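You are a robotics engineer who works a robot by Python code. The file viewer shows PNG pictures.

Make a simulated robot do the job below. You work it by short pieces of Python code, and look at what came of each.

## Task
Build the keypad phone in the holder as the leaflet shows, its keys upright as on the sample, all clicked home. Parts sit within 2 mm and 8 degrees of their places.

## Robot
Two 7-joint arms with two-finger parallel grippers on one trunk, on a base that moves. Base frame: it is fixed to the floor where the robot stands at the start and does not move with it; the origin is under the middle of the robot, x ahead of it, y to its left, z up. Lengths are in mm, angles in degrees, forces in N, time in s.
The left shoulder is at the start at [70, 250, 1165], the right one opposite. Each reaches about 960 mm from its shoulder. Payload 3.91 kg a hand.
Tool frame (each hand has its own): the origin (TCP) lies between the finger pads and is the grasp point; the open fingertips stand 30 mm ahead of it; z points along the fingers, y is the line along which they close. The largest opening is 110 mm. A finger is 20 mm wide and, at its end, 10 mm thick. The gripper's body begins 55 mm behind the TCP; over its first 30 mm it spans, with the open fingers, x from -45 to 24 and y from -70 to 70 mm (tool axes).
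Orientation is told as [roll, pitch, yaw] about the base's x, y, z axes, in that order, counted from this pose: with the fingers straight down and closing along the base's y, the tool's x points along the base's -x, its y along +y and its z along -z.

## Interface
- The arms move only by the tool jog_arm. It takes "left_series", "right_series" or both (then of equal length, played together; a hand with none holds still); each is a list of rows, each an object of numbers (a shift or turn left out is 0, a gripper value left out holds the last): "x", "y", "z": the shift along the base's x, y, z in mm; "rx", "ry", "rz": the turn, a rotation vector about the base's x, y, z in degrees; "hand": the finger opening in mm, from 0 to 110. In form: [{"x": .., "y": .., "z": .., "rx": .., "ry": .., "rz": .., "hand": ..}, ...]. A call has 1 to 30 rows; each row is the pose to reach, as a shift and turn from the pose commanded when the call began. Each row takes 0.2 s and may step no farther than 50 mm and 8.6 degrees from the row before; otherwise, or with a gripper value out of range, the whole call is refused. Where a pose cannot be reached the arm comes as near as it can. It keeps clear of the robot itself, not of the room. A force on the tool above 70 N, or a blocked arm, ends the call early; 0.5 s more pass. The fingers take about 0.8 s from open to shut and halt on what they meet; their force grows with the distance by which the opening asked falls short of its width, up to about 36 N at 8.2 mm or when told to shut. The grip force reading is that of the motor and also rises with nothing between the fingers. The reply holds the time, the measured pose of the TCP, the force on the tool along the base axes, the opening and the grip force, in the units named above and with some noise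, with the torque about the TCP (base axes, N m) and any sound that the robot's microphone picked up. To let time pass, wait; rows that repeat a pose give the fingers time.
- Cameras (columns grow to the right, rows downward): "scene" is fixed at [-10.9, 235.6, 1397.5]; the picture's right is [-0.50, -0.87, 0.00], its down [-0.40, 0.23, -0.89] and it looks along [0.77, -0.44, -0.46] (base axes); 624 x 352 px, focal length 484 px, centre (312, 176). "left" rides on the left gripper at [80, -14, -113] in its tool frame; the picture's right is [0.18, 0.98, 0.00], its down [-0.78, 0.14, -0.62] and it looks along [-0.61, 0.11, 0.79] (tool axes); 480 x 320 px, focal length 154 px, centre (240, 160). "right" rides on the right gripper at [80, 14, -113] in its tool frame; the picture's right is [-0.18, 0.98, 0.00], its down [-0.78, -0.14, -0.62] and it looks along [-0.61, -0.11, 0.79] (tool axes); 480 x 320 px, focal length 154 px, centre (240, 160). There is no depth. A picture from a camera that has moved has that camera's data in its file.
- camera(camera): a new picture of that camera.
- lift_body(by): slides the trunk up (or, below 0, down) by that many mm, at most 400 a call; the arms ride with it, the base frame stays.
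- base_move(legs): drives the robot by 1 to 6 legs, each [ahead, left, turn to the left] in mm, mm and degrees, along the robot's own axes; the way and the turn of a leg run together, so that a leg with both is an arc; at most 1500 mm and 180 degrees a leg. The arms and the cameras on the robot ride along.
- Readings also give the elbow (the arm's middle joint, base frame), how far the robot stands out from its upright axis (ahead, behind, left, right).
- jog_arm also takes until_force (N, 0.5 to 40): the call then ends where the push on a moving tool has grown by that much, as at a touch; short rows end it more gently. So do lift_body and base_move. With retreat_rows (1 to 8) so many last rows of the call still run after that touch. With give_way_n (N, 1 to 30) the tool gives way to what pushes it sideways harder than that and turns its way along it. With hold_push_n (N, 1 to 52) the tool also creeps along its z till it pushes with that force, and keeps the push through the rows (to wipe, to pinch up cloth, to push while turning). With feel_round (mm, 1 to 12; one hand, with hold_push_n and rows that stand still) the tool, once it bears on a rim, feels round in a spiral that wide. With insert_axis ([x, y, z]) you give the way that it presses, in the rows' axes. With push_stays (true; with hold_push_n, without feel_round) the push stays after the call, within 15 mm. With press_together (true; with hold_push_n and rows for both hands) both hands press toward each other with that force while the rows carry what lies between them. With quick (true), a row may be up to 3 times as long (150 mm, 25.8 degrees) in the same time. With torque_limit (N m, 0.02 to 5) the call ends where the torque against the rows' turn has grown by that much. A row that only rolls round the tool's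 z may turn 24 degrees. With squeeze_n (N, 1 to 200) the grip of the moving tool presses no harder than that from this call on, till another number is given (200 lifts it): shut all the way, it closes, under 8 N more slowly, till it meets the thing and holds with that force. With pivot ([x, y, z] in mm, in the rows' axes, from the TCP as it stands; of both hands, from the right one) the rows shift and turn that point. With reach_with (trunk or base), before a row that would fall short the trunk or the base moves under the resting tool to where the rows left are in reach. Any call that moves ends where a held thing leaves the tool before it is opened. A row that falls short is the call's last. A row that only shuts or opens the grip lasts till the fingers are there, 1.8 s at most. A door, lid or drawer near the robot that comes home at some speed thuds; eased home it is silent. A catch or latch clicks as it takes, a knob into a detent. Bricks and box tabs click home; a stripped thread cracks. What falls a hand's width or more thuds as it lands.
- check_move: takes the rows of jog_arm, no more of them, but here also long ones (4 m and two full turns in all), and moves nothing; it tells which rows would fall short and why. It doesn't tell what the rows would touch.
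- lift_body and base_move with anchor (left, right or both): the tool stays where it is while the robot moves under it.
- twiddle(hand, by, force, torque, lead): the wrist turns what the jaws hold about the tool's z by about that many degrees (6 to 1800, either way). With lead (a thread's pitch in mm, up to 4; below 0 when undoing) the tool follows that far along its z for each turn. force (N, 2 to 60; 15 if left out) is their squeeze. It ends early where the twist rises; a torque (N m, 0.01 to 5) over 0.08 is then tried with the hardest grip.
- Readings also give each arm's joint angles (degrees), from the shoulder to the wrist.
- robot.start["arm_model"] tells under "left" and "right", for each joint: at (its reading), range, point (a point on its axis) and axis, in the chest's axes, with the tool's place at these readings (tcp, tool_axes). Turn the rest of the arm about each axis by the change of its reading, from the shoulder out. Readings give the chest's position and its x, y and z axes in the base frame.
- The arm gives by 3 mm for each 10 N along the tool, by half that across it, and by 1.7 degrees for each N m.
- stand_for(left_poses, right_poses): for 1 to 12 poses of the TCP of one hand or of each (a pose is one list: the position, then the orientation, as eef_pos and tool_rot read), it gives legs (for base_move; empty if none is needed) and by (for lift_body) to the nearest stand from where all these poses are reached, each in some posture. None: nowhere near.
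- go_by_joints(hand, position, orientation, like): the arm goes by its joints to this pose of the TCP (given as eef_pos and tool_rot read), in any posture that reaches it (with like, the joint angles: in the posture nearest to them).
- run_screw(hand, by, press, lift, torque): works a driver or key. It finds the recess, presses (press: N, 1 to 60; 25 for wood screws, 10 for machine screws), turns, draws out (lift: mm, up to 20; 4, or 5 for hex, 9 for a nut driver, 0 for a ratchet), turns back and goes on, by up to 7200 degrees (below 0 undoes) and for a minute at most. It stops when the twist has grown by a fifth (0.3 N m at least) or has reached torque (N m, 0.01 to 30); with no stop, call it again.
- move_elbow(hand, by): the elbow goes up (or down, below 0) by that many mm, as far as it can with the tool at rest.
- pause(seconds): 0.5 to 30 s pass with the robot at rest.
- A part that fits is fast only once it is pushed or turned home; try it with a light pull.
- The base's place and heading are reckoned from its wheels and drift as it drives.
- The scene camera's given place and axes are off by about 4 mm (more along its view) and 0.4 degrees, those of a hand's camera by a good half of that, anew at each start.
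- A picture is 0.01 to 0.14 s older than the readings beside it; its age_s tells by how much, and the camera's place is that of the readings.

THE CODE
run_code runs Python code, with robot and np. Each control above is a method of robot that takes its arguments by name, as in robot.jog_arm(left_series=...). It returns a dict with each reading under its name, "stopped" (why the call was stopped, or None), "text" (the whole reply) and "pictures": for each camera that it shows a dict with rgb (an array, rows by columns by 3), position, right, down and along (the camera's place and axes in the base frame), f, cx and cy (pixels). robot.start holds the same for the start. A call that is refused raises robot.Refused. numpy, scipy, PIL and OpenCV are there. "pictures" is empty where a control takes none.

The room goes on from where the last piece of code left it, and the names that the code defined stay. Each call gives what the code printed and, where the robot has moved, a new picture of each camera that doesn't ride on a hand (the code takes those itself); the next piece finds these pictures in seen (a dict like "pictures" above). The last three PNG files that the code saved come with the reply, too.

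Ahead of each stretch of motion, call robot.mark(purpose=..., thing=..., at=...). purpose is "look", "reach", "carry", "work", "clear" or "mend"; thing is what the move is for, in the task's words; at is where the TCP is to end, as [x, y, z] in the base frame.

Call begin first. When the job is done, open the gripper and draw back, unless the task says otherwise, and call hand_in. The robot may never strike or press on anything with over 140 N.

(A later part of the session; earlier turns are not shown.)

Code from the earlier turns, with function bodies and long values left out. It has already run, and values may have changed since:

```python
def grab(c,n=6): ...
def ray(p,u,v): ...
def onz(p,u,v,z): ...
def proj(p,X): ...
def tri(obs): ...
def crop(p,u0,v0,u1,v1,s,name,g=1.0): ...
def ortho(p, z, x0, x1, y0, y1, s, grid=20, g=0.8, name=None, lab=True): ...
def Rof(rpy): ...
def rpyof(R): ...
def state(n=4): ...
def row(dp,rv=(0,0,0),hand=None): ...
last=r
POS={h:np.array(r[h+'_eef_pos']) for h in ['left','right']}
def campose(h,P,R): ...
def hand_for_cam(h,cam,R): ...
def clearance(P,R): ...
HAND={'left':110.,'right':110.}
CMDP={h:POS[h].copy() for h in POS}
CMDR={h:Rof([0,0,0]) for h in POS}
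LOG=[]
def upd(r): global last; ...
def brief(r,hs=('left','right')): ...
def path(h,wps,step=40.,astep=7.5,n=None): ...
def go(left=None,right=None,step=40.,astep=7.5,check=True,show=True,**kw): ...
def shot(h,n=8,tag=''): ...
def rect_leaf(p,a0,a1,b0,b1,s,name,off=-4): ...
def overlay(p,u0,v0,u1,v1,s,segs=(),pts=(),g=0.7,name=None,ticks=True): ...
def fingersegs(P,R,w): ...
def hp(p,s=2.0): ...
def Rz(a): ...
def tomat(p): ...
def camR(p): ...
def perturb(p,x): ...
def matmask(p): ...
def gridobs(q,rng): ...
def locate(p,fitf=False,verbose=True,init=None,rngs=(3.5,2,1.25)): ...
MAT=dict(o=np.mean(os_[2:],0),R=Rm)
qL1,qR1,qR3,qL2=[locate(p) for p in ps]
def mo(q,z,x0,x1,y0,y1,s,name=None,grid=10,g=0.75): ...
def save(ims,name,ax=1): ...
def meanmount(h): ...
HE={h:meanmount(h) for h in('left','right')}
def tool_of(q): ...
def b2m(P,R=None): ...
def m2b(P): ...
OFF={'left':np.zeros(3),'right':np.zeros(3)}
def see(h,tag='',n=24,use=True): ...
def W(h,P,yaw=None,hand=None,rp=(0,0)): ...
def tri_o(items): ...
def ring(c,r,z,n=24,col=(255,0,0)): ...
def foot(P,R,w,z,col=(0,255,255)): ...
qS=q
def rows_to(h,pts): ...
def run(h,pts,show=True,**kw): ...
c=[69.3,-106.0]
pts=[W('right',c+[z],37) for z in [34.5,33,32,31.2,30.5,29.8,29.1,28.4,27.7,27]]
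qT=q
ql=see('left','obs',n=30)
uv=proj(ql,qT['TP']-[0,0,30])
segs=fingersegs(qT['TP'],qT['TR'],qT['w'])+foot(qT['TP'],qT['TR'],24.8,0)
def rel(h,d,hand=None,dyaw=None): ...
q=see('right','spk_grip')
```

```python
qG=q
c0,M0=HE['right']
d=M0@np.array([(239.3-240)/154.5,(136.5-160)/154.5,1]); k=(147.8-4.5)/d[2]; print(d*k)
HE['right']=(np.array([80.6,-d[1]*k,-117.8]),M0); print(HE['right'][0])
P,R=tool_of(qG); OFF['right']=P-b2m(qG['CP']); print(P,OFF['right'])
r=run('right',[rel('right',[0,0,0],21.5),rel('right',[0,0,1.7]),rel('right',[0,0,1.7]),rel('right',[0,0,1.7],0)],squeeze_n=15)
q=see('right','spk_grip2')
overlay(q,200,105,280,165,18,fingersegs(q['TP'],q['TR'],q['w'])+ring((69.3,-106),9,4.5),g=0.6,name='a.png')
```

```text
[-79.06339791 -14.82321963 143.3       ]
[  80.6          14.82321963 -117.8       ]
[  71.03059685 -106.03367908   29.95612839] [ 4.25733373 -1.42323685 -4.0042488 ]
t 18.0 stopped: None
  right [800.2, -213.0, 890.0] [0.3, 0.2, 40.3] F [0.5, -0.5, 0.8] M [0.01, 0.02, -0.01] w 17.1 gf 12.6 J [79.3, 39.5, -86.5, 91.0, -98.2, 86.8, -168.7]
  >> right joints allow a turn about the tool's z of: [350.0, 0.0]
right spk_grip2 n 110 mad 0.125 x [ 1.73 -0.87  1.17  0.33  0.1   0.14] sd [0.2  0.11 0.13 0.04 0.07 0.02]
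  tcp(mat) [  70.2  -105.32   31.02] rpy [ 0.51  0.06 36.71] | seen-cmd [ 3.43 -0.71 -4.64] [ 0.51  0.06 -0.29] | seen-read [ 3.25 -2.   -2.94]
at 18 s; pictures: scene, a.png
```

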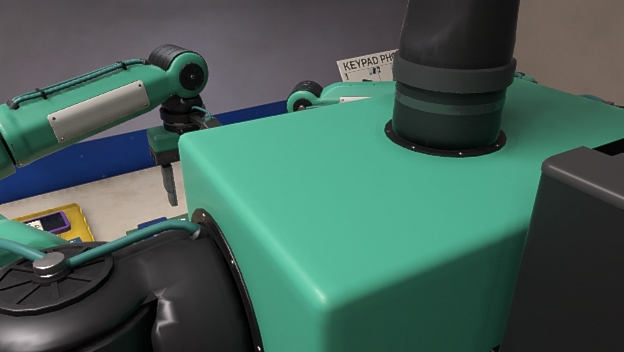

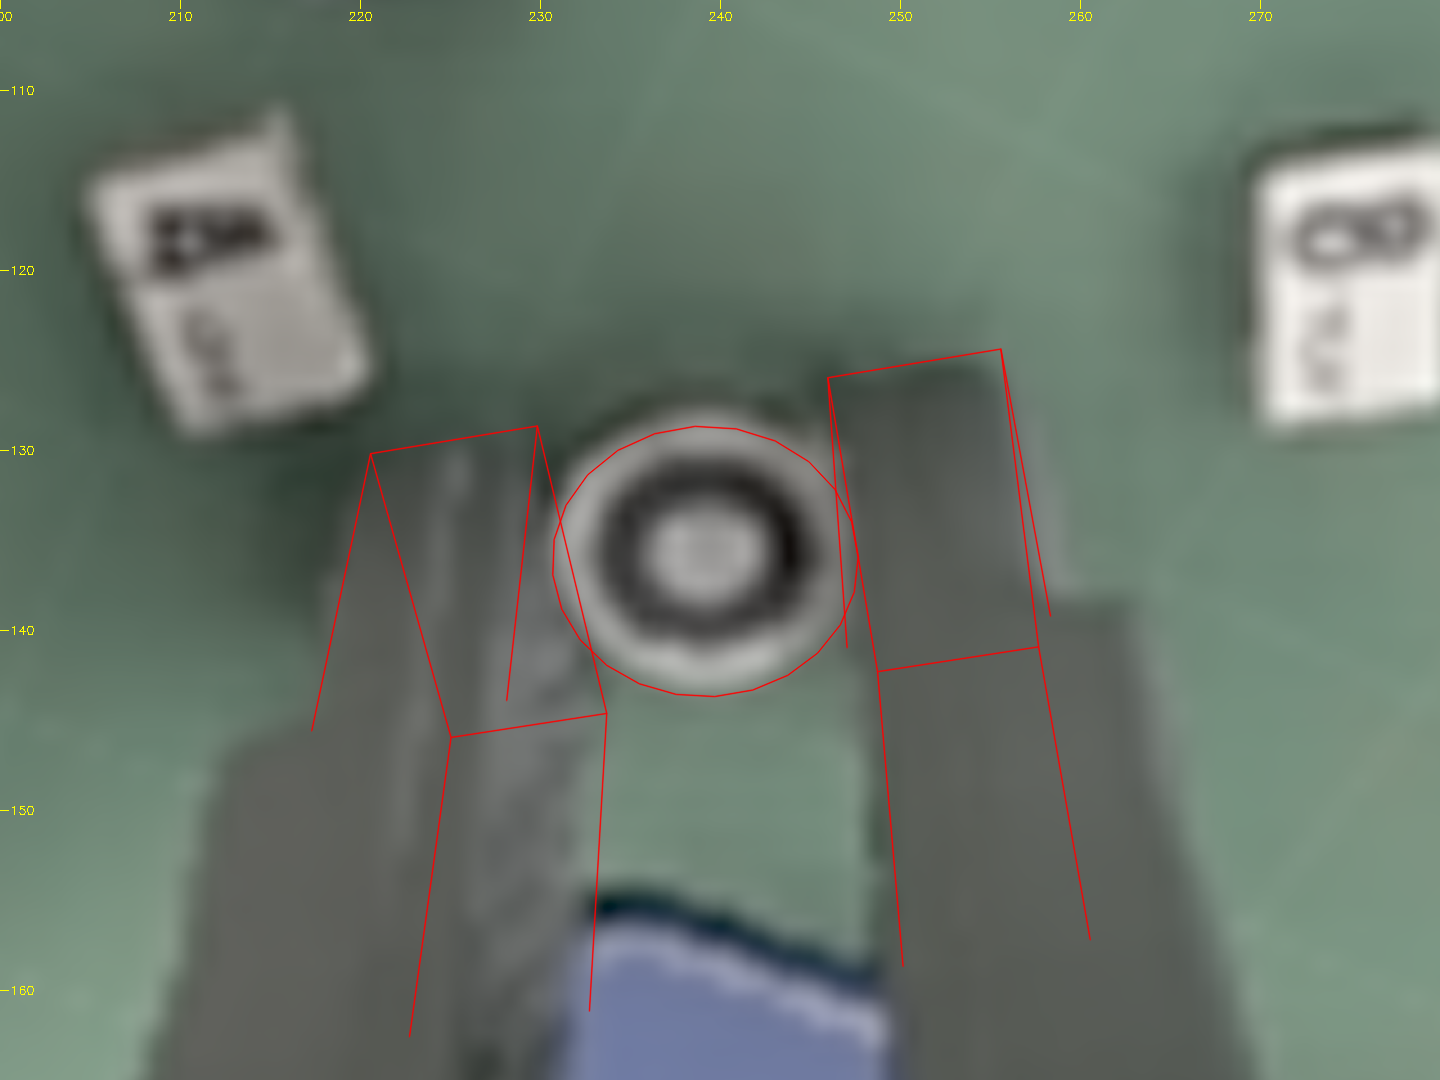

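```python
def inhand(q,X): return q['TR'].T@(np.array(X,float)-q['TP'])
qG=q; Xs=onz(qG,239.2,135.6,4.5); spk_in=inhand(qG,Xs); print(Xs,spk_in)
def go(left=None,right=None,step=40.,astep=7.5,check=True,show=True,dwell=0,**kw):
    Wp={h:w for h,w in (('left',left),('right',right)) if w is not None}
    N=max(len(path(h,w,step,astep)[0]) for h,w in Wp.items())
    out={h:path(h,w,step,astep,n=N) for h,w in Wp.items()}
    ser={h+'_series':o[0]+[o[0][-1]]*dwell for h,o in out.items()}
    if check:
        t=robot.check_move(**ser)['text']
        if 'every row is in reach' not in t: raise RuntimeError('NOT MOVED: '+t)
    r=robot.jog_arm(**ser,**kw); upd(r)
    for h,o in out.items():
        HAND[h]=o[3]
        if r['stopped'] is None: CMDP[h],CMDR[h]=o[1].copy(),o[2].copy()
        else: CMDP[h],CMDR[h]=POS[h].copy(),o[2].copy()
    if show: brief(r,list(Wp))
    return r
robot.mark(purpose='carry',thing='speaker',at=m2b([-8.6,50,45]).tolist())
r=go(right=[W('right',[68,-103,55],36),W('right',[45,-60,72],25),W('right',[-4,42,68],2),W('right',[-8.6,50,56],0)],left=[W('left',[10,225,125],0,50),W('left',[15,235,100],0,50)],step=30,dwell=1)
q=see('right','spk_over');ql=see('left','obs')
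overlay(q,170,60,310,180,11,ring((-8.6,50),9,16)+ring((q['TP']+q['TR']@spk_in)[:2],9,q['TP'][2]-spk_in[2],col=(0,255,255)),name='a.png')
overlay(q,0,0,480,200,4,name='b.png')
overlay(ql,0,0,480,200,4,name='c.png')
```

```text
[  68.40292691 -106.3883458     4.5       ] [ 2.05143417e+00 -1.57397259e-02  2.65196663e+01]
t 20.7 stopped: None
  left [728.6, 124.1, 954.7] [-0.1, 0.1, 3.6] F [0.8, 0.5, 0.6] M [-0.04, -0.03, -0.01] w 50.1 gf 0.1 J [81.0, 34.7, -81.3, 104.3, 83.6, -95.2, 72.4]
  right [712.8, -63.4, 916.9] [0.3, 0.3, 3.2] F [0.5, 0.0, 0.7] M [0.0, -0.02, -0.01] w 17.1 gf 11.7 J [79.2, 27.3, -85.1, 102.8, -99.3, 91.8, -108.5]
  >> left joints allow a turn about the tool's z of: [240.0, -100.0]
  >> right joints allow a turn about the tool's z of: [290.0, -60.0]
right spk_over n 186 mad 0.123 x [-0.07 -0.61 -0.26  0.24 -0.29 -0.02] sd [0.21 0.14 0.08 0.03 0.07 0.01]
  tcp(mat) [-7.75 49.62 56.78] rpy [ 0.46 -0.   -0.16] | seen-cmd [ 4.28 -1.09 -3.86] [ 0.46 -0.   -0.16] | seen-read [ 3.54 -1.64 -4.08]
left obs n 151 mad 0.125 x [ 0.09 -3.27  0.84  0.08 -0.1   0.03] sd [0.3  0.29 0.23 0.08 0.08 0.02]
  tcp(mat) [ 15.45 235.22  99.73] rpy [0.08 0.13 0.16] | seen-cmd [-1.41 -0.38 -1.35] [0.08 0.13 0.16] | seen-read [-0.32 -2.25  1.07]
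at 21 s; pictures: scene, a.png, b.png, c.png
```

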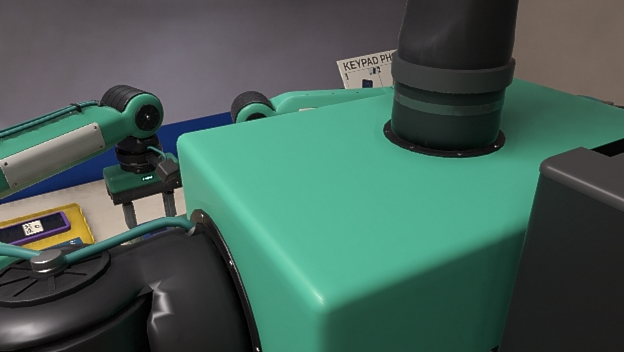

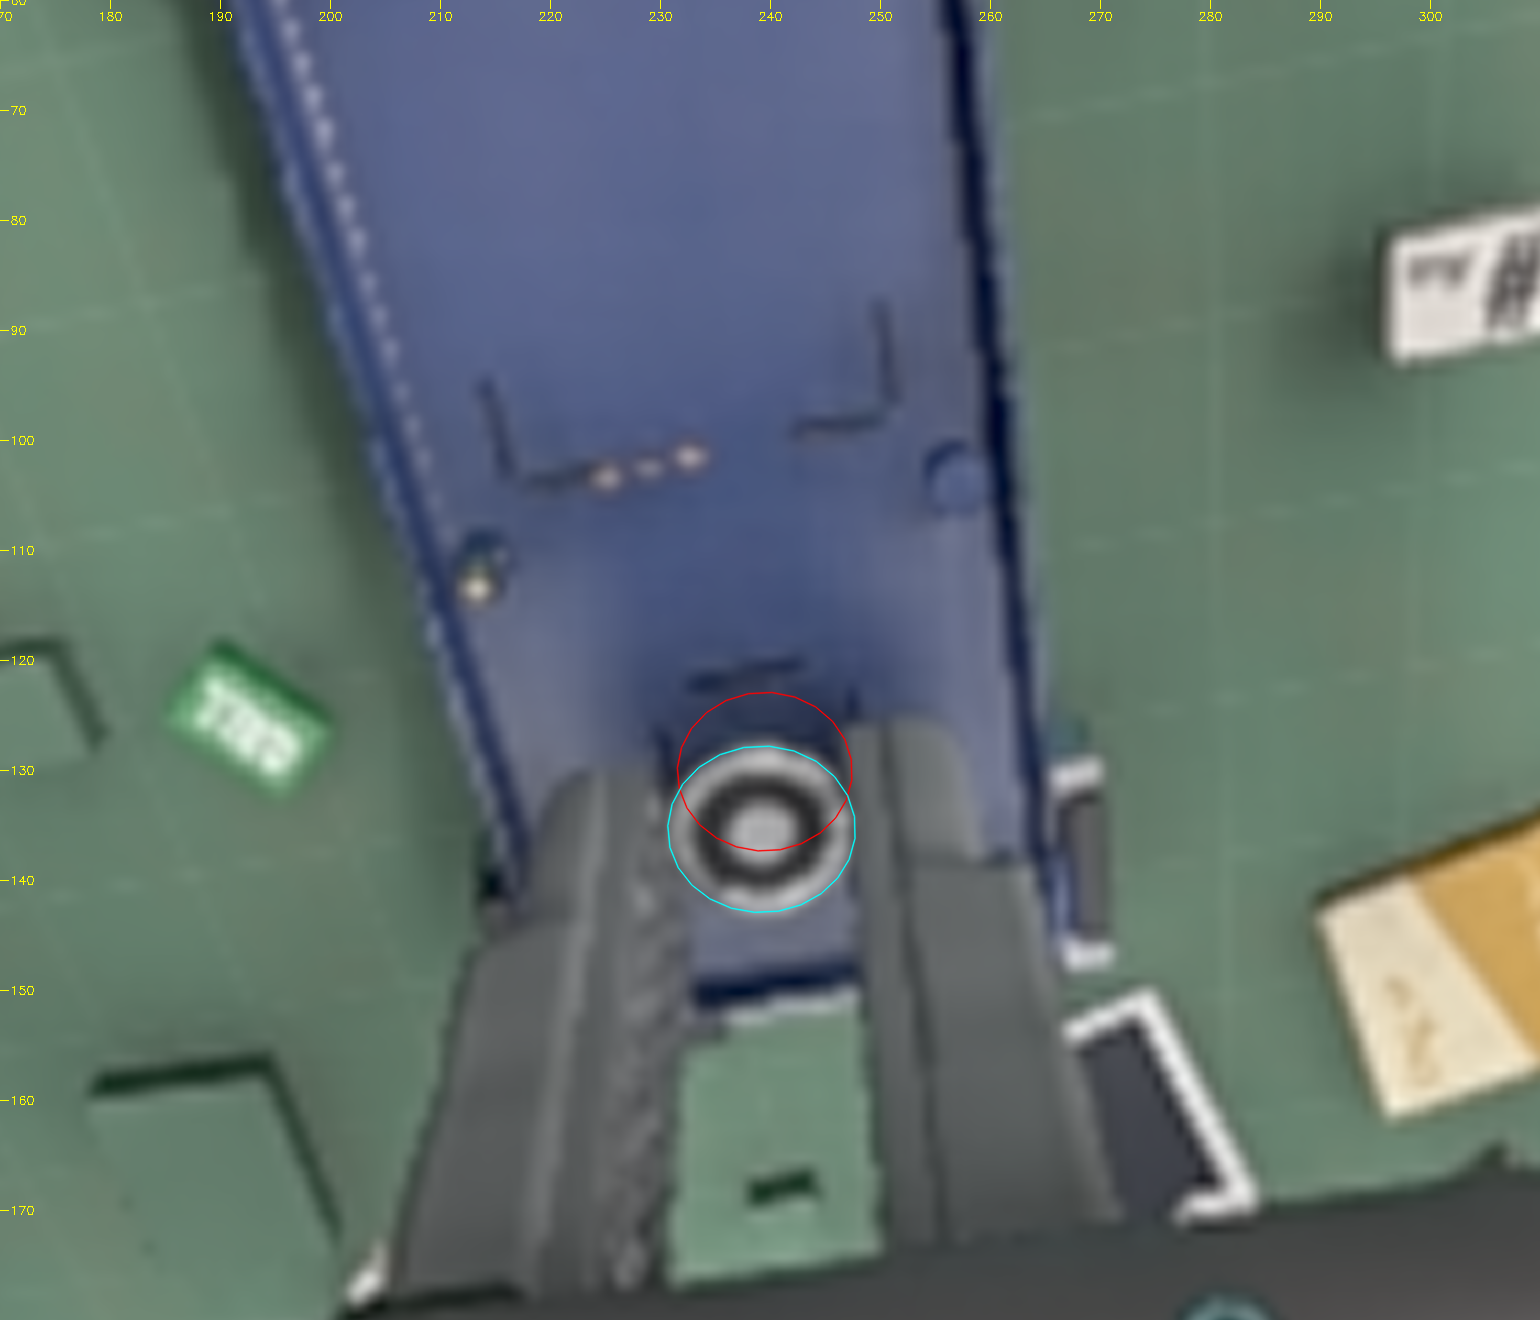

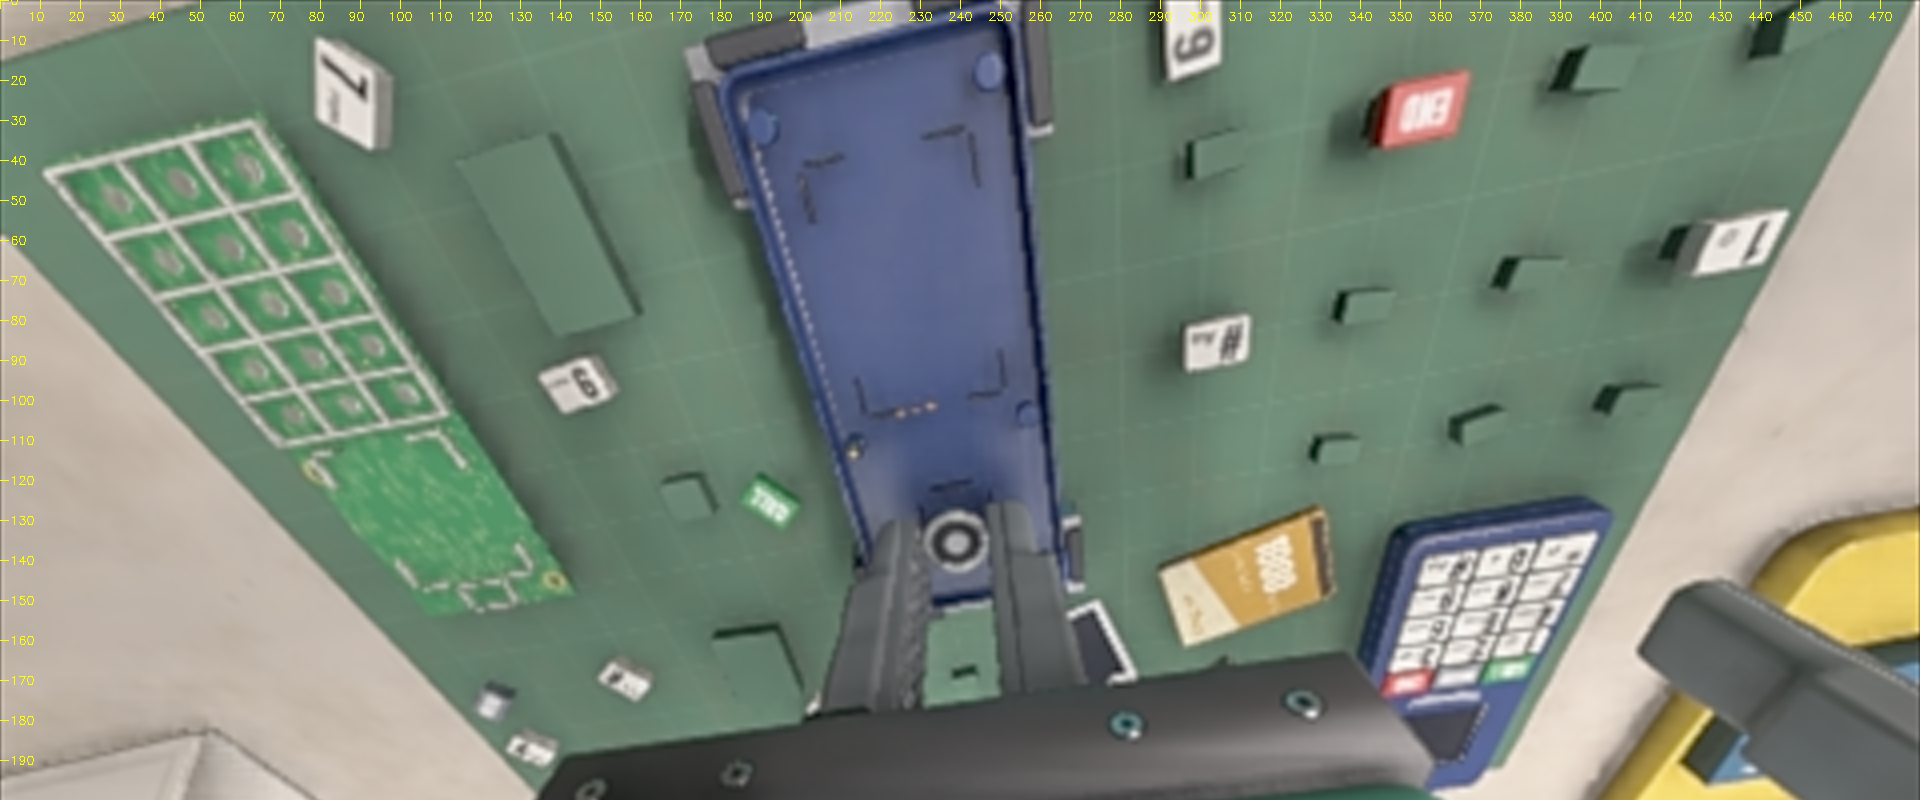

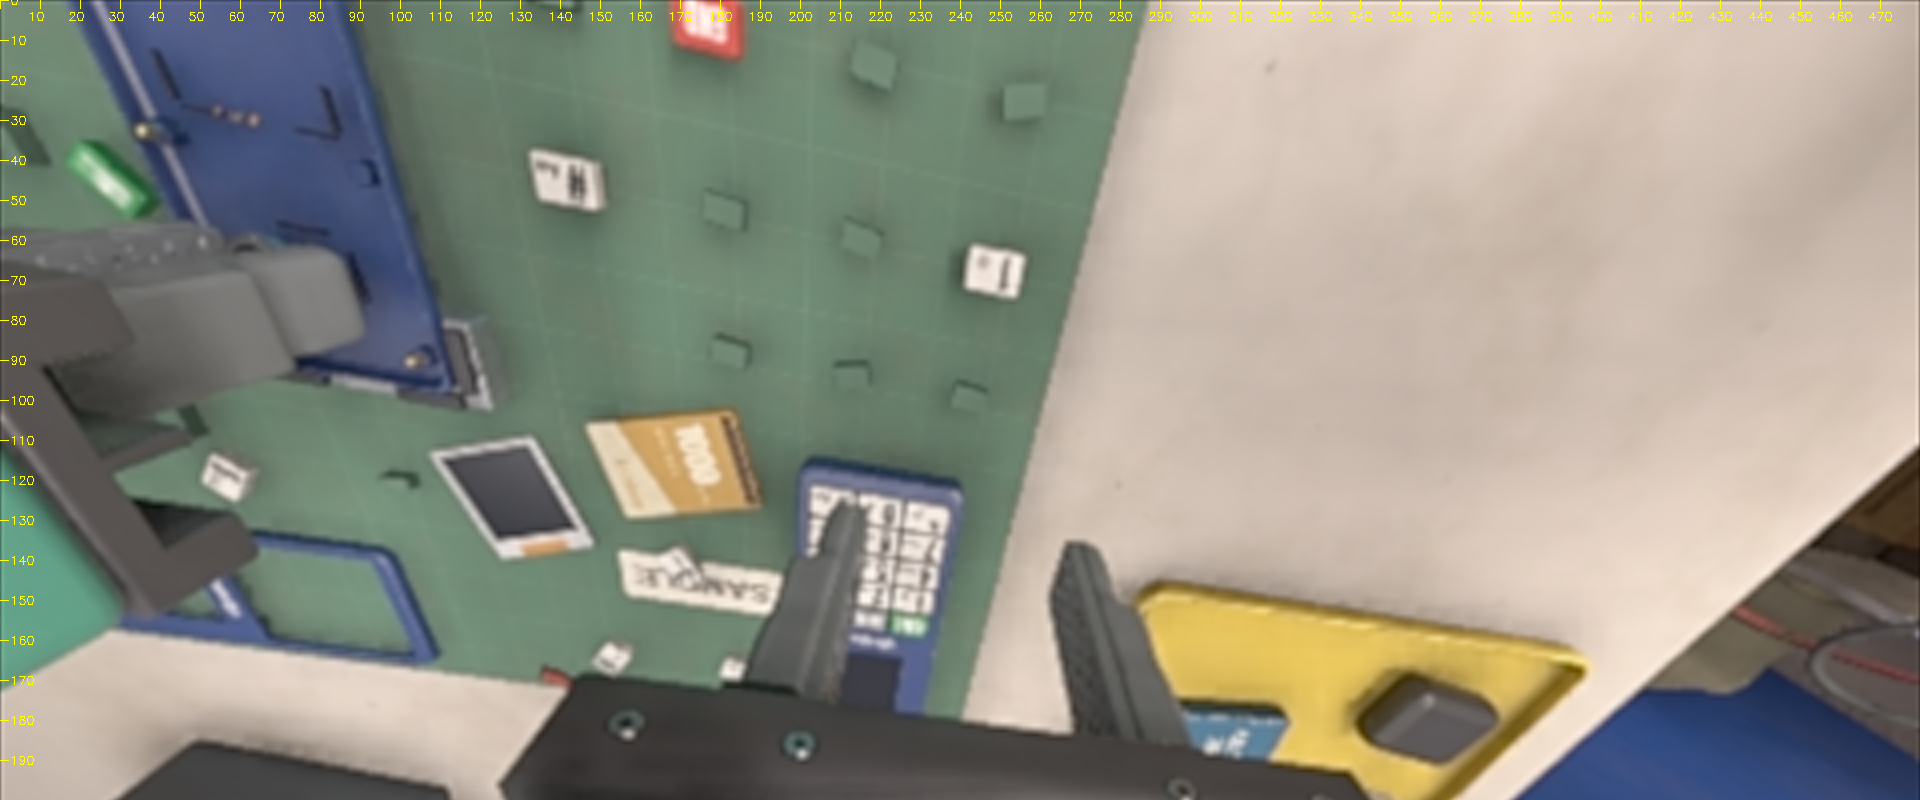

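```python
qO=q; qlO=ql
save([mo(k,15,-60,25,15,85,7.5,g=0.6) for k in (qO,qR3,qlO)],'a.png')
save([mo(k,15,-120,-25,15,85,7.5,g=0.6) for k in (qO,qL2,qS)],'b.png')
mo(qO,12,-5,75,150,240,14,name='c.png')
```

```text
at 21 s; pictures: a.png, b.png, c.png
```

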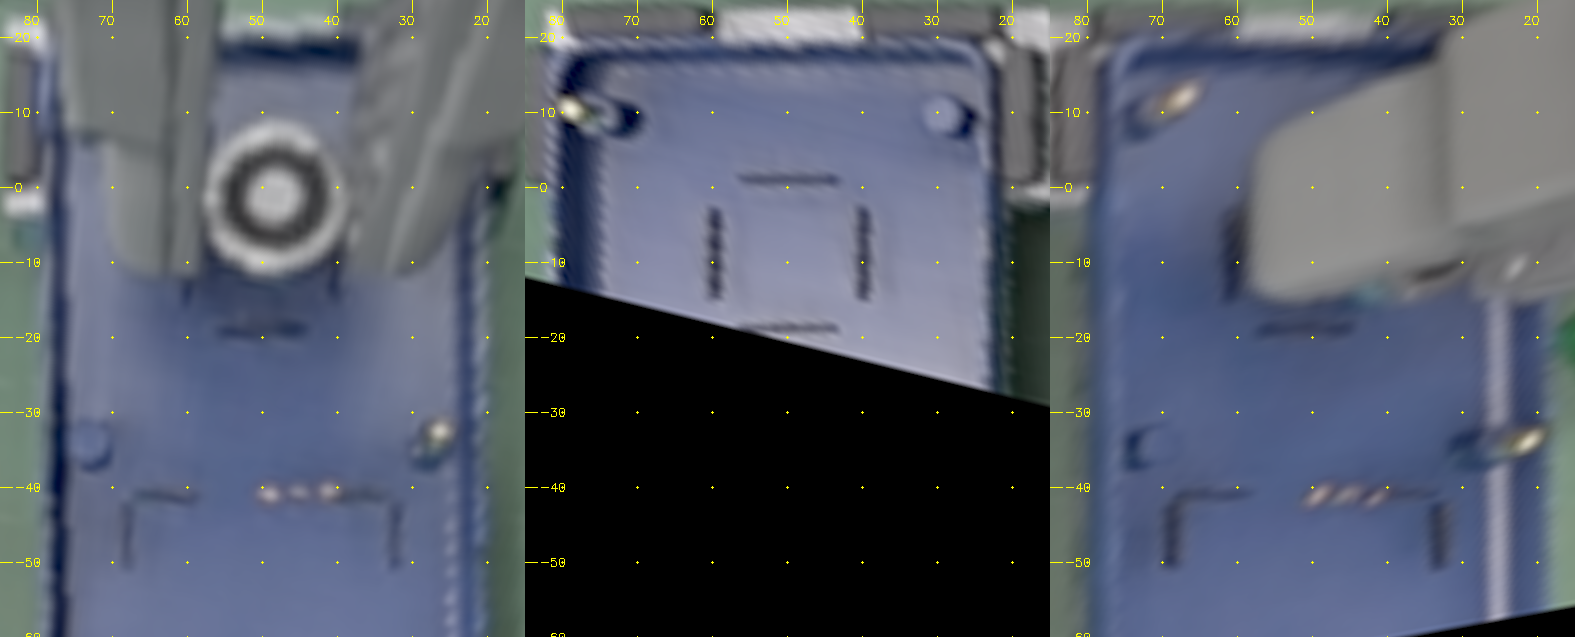

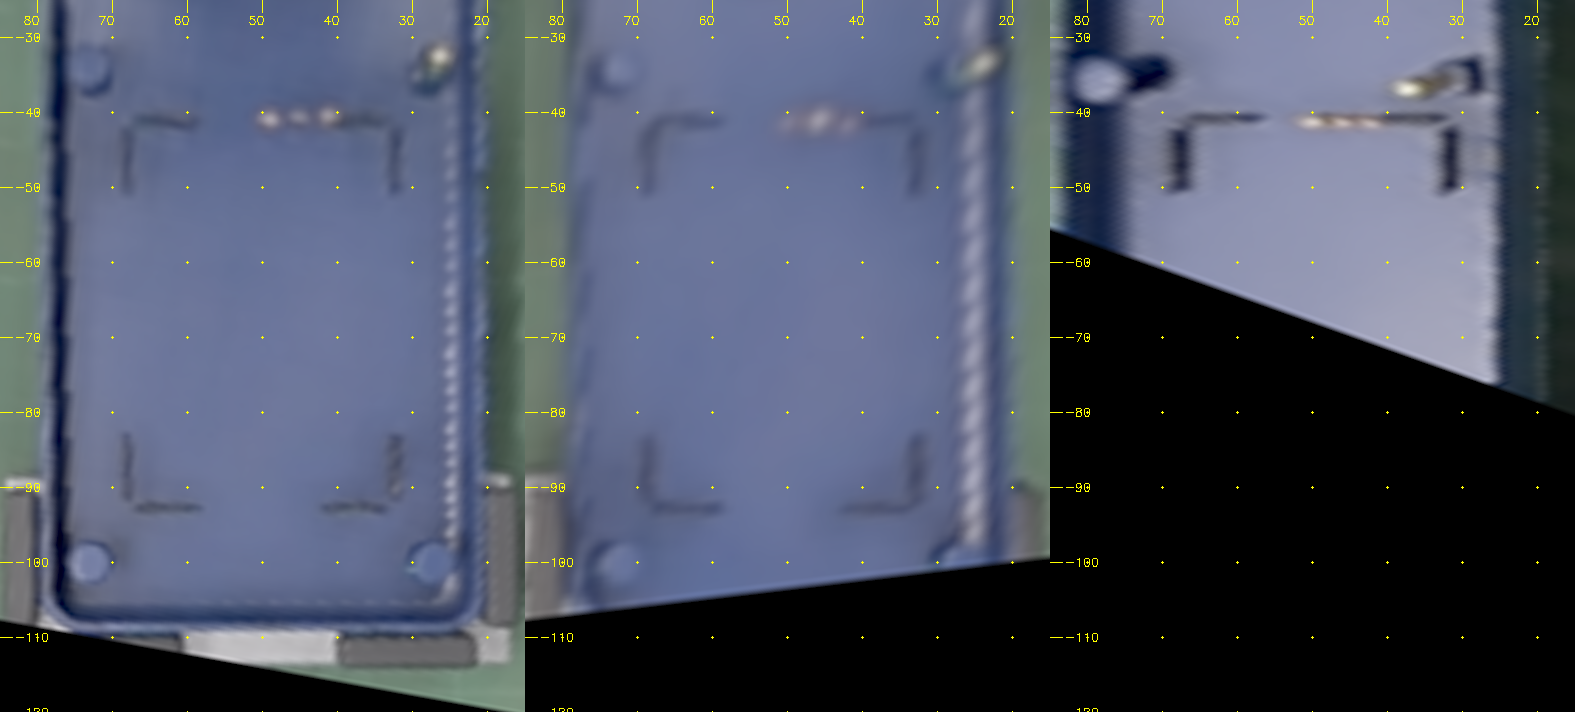

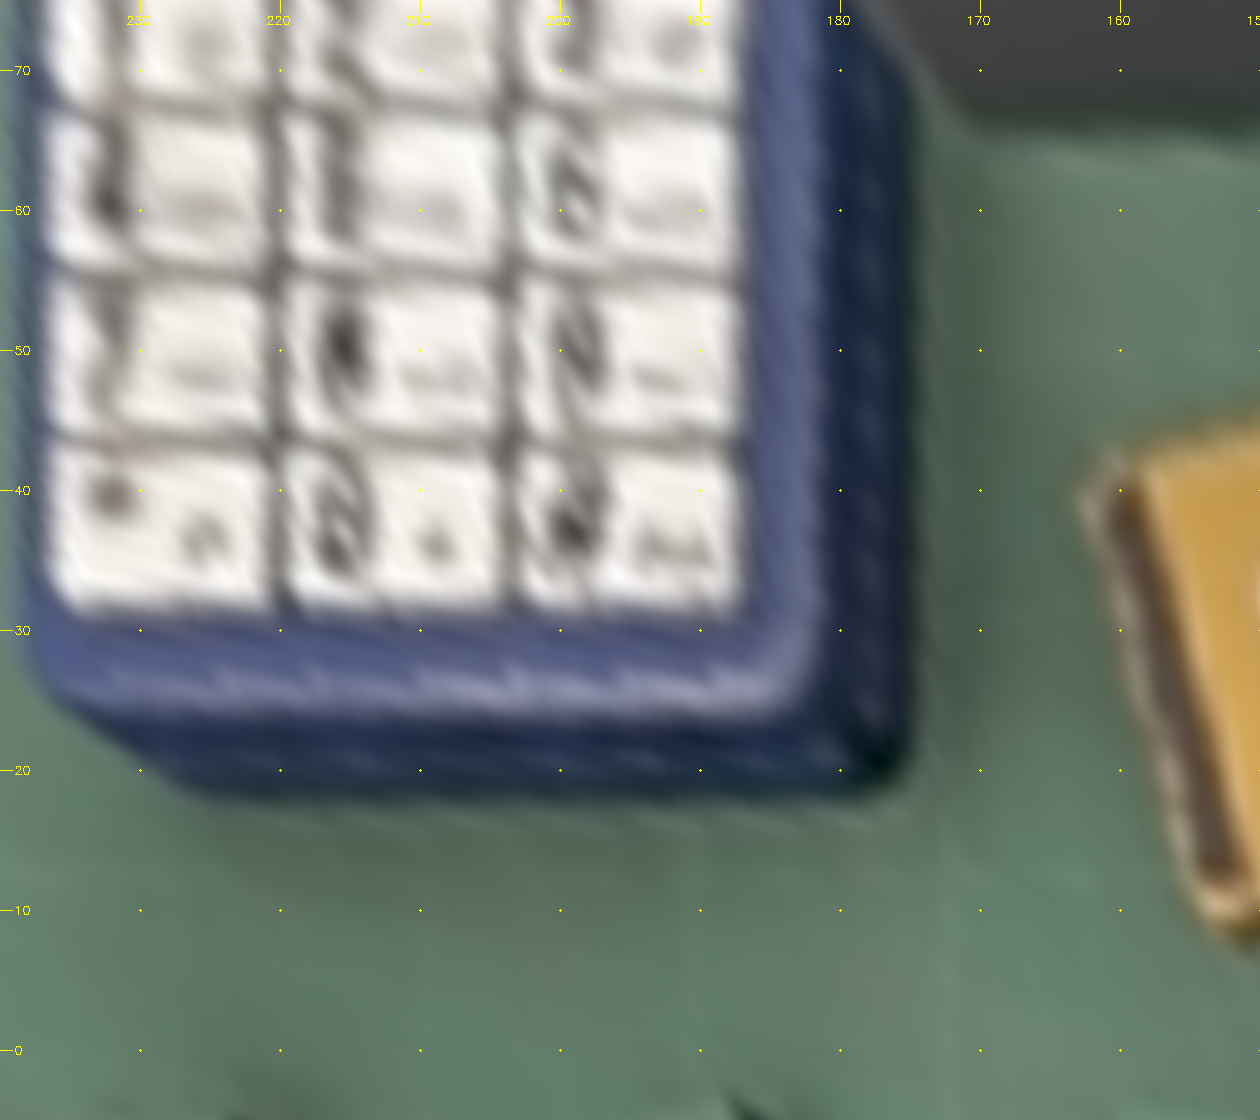

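```python
def partpos(q,pin): return q['TP']+q['TR']@pin
def aim(q,pin,xy):
    return (np.array(xy)-(q['TR']@pin)[:2]).tolist()
c=aim(qO,spk_in,[-8.7,50.1]);print(c)
pts=[W('right',c+[z]) for z in [53,50,48.5,47.5,46.7,46,45.3,44.6,43.9,43.2,42.5,41.8]]
r=run('right',pts,until_force=3)
q=see('right','spk_down');print('speaker top',partpos(q,spk_in))
overlay(q,200,105,280,165,18,ring((-8.7,50.1),9,18.5),g=0.6,name='a.png')
```

```text
[-6.6497544515438065, 49.895248302131435]
t 23.3 stopped: stopped in row 11 (right hand): the force on the tool changed by as much as was asked; the commanded pose now lies on the row's line, as far along as the tool got
  right [712.4, -62.3, 904.4] [0.0, 0.0, 3.5] F [-0.3, 0.4, -0.7] M [0.01, 0.03, 0.03] w 17.1 gf 12.6 J [78.5, 27.1, -85.8, 102.4, -100.5, 91.0, -108.5]
  >> right joints allow a turn about the tool's z of: [290.0, -60.0]
  >> stopped in row 11 (right hand): the force on the tool changed by as much as was asked; the commanded pose now lies on the row's line, as far along as the tool got
right spk_down n 183 mad 0.122 x [ 0.81 -1.18  0.24  0.25 -0.31  0.04] sd [0.18 0.12 0.07 0.03 0.06 0.01]
  tcp(mat) [-7.16 50.24 45.25] rpy [ 0.12 -0.34 -0.14] | seen-cmd [ 3.77 -0.75 -3.11] [ 0.12 -0.34 -0.14] | seen-read [ 4.46 -2.15 -3.11]
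speaker top [-9.05645398 50.28474666 18.71942687]
at 23 s; pictures: scene, a.png
```

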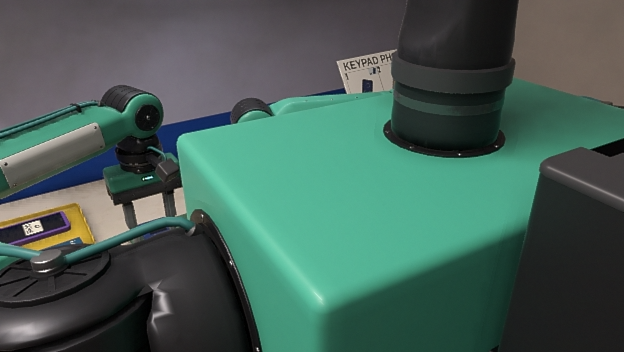

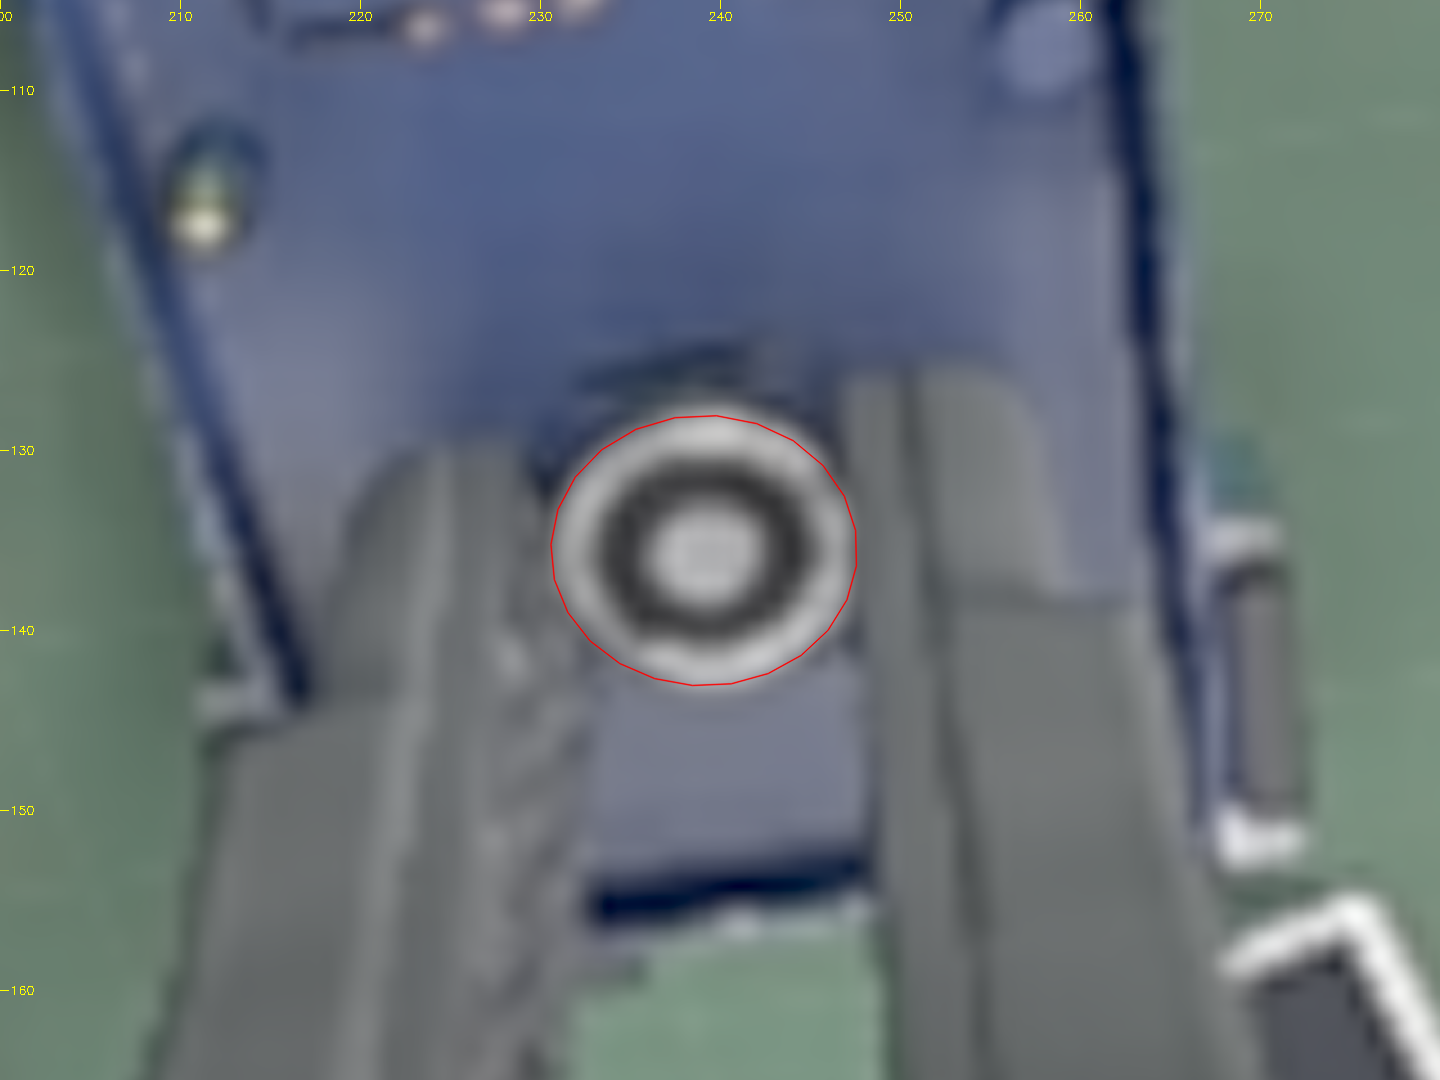

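```python
robot.mark(purpose='work',thing='speaker: press home',at=m2b([-8.7,50.1,48.5]).tolist())
r=run('right',[rel('right',[0,0,0],23),rel('right',[0,0,3]),rel('right',[-1,0,7])])
q=see('right','spk_rel');ql=see('left','obs')
save([mo(q,18.3,-30,15,28,72,18,g=0.6),mo(ql,18.3,-30,15,28,72,18,g=0.6)],'a.png')
```

```text
t 24.8 stopped: None
  right [712.7, -62.7, 911.9] [0.0, 0.2, 3.2] F [-0.2, 0.0, -0.9] M [-0.01, -0.04, 0.02] w 24.5 gf 0.0 J [78.9, 27.1, -85.5, 102.6, -99.8, 91.6, -108.4]
  >> right joints allow a turn about the tool's z of: [290.0, -60.0]
right spk_rel n 184 mad 0.127 x [ 1.32 -1.08 -0.43  0.16 -0.22  0.02] sd [0.2  0.13 0.07 0.03 0.06 0.01]
  tcp(mat) [-8.05 50.38 51.6 ] rpy [ 0.14 -0.15 -0.17] | seen-cmd [ 3.88 -0.61 -3.76] [ 0.14 -0.15 -0.17] | seen-read [ 3.3  -1.59 -4.26]
left obs n 149 mad 0.104 x [-0.03 -3.32  0.85  0.1  -0.12  0.02] sd [0.29 0.3  0.23 0.08 0.08 0.02]
  tcp(mat) [ 15.45 235.12  99.77] rpy [0.11 0.12 0.16] | seen-cmd [-1.41 -0.47 -1.31] [0.11 0.12 0.16] | seen-read [-0.32 -2.35  1.11]
at 25 s; pictures: scene, a.png
```

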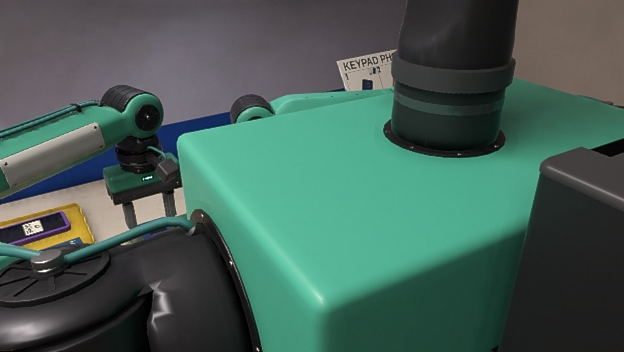

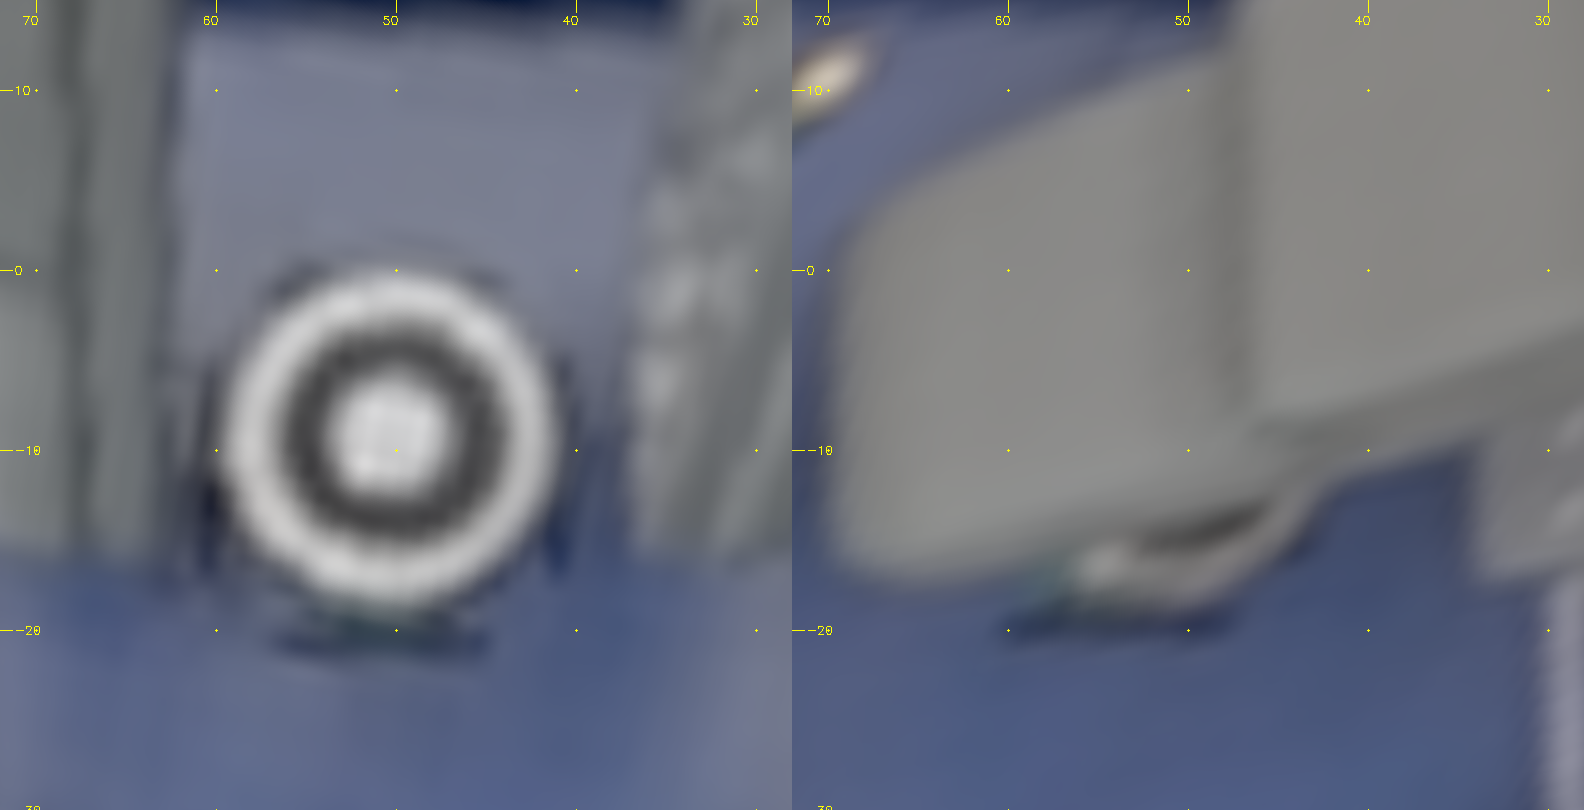

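```python
c=[-8.8,50.2]
pts=[W('right',c+[51.6],None,1)]+[W('right',c+[z]) for z in [50,49,48,47,46,45,44,43,42]]
r=run('right',pts,until_force=12)
q=see('right','spk_press')
```

```text
t 28.5 stopped: stopped in row 10 (right hand): the force on the tool changed by as much as was asked; the commanded pose now lies on the row's line, as far along as the tool got
  right [711.7, -63.7, 907.2] [-0.1, 0.5, 3.3] F [0.1, -0.1, 0.4] M [0.0, 0.01, 0.01] w 0.0 gf 28.2 J [78.6, 27.0, -85.7, 102.5, -100.0, 91.4, -108.3]
  >> right joints allow a turn about the tool's z of: [290.0, -60.0]
  >> stopped in row 10 (right hand): the force on the tool changed by as much as was asked; the commanded pose now lies on the row's line, as far along as the tool got
right spk_press n 191 mad 0.130 x [ 1.69 -0.94  0.24  0.26 -0.36  0.01] sd [0.19 0.12 0.07 0.03 0.06 0.01]
  tcp(mat) [-9.2  50.96 47.3 ] rpy [ 0.08  0.12 -0.17] | seen-cmd [ 3.49  0.15 -3.86] [ 0.08  0.12 -0.17] | seen-read [ 3.2  -0.07 -3.86]
at 29 s; pictures: scene
```

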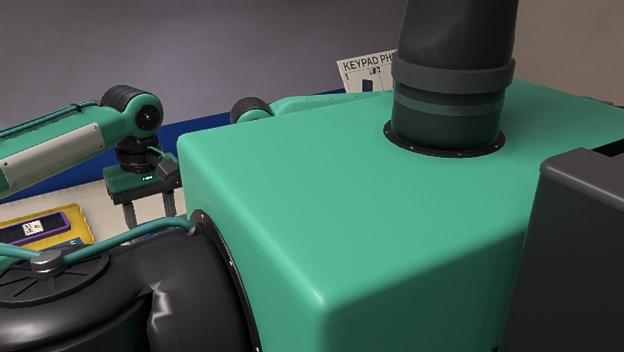

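```python
print(last['text']); print(last.keys())
print([ (l['t'],[x for x in l['text'].split('\n') if 'click' in x or 'sound' in x or 'hear' in x]) for l in LOG])
```

```text
t: 28.5
left_eef_pos: [728.6, 124.1, 954.7]
left_tool_rot: [-0.1, 0.2, 3.6]
left_ft_force: [-0.1, -0.2, 0.1]
left_moment: [0.0, 0.0, -0.03]
left_grip_width: 50.1
left_finger_force: 0.0
left_joint angles: [81.0, 34.7, -81.3, 104.3, 83.6, -95.3, 72.4]
left_elbow: [572.3, 459.0, 1116.3]
right_eef_pos: [711.7, -63.7, 907.2]
right_tool_rot: [-0.1, 0.5, 3.3]
right_ft_force: [0.1, -0.1, 0.4]
right_moment: [0.0, 0.01, 0.01]
right_grip_width: 0.0
right_finger_force: 28.2
right_joint angles: [78.6, 27.0, -85.7, 102.5, -100.0, 91.4, -108.3]
right_elbow: [594.7, -417.4, 1093.3]
right joints allow a turn about the tool's z of: [290.0, -60.0]
trunk travel left (down, up): [-601.0, 339.0]
robot x, y, heading: [162.4, -1.5, -0.4]
stands out: [614.0, 290.0, 534.0, 480.0]
chest position: [171.4, -1.3, 1165.2]
chest axes: [[1.0, -0.001, -0.0043], [0.001, 1.0, -0.0002], [0.0043, 0.0002, 1.0]]
stopped in row 10 (right hand): the force on the tool changed by as much as was asked; the commanded pose now lies on the row's line, as far along as the tool got
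dict_keys(['stopped', 'text', 't', 'left_eef_pos', 'left_tool_rot', 'left_ft_force', 'left_moment', 'left_grip_width', 'left_finger_force', 'left_joint angles', 'left_elbow', 'right_eef_pos', 'right_tool_rot', 'right_ft_force', 'right_moment', 'right_grip_width', 'right_finger_force', 'right_joint angles', 'right_elbow', "right joints allow a turn about the tool's z of", 'trunk travel left (down, up)', 'robot x, y, heading', 'stands out', 'chest position', 'chest axes', 'stopped in row 10 (right hand)', 'pictures'])
[(6.3, []), (9.9, []), (12.1, []), (13.5, []), (14.1, []), (15.2, []), (16.2, []), (18.0, []), (20.7, []), (23.3, []), (24.8, []), (28.5, [])]
at 29 s; pictures: none, as the robot has not moved
```

```python
pts=[rel('right',[0,0,-d]) for d in np.arange(1.5,15.1,1.5)]
r=run('right',pts,until_force=24)
q=see('right','spk_press2')
```

```text
t 30.8 stopped: stopped in row 9 (right hand): the force on the tool changed by as much as was asked; the commanded pose now lies on the row's line, as far along as the tool got
  right [713.6, -63.7, 907.5] [0.1, 0.3, 3.5] F [1.5, 0.8, 2.9] M [0.03, -0.02, 0.0] w 0.0 gf 28.0 J [78.5, 27.1, -85.6, 102.5, -100.1, 91.2, -108.6]
  >> right joints allow a turn about the tool's z of: [290.0, -60.0]
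  >> stopped in row 9 (right hand): the force on the tool changed by as much as was asked; the commanded pose now lies on the row's line, as far along as the tool got
right spk_press2 n 189 mad 0.146 x [ 0.96 -1.28  0.35  0.13 -0.26 -0.04] sd [0.18 0.12 0.07 0.03 0.06 0.01]
  tcp(mat) [-8.2  50.14 47.24] rpy [ 0.2  -0.06 -0.14] | seen-cmd [ 4.49 -0.66 -4.22] [ 0.2  -0.06 -0.14] | seen-read [ 2.31 -0.77 -4.22]
at 31 s; pictures: scene
```

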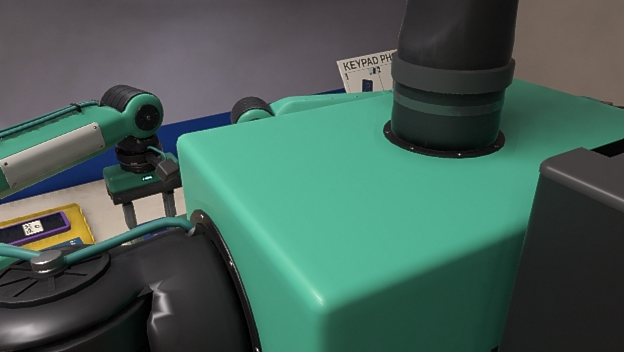

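```python
save([mo(qlO,4.5,-5,95,60,180,8),mo(qO,4.5,-5,95,60,180,8)],'a.png')
save([mo(qO,3,-135,15,-145,-70,7),mo(qR3,3,-135,15,-145,-70,7),mo(qS,3,-135,15,-145,-70,7)],'b.png')
```

```text
at 31 s; pictures: a.png, b.png
```

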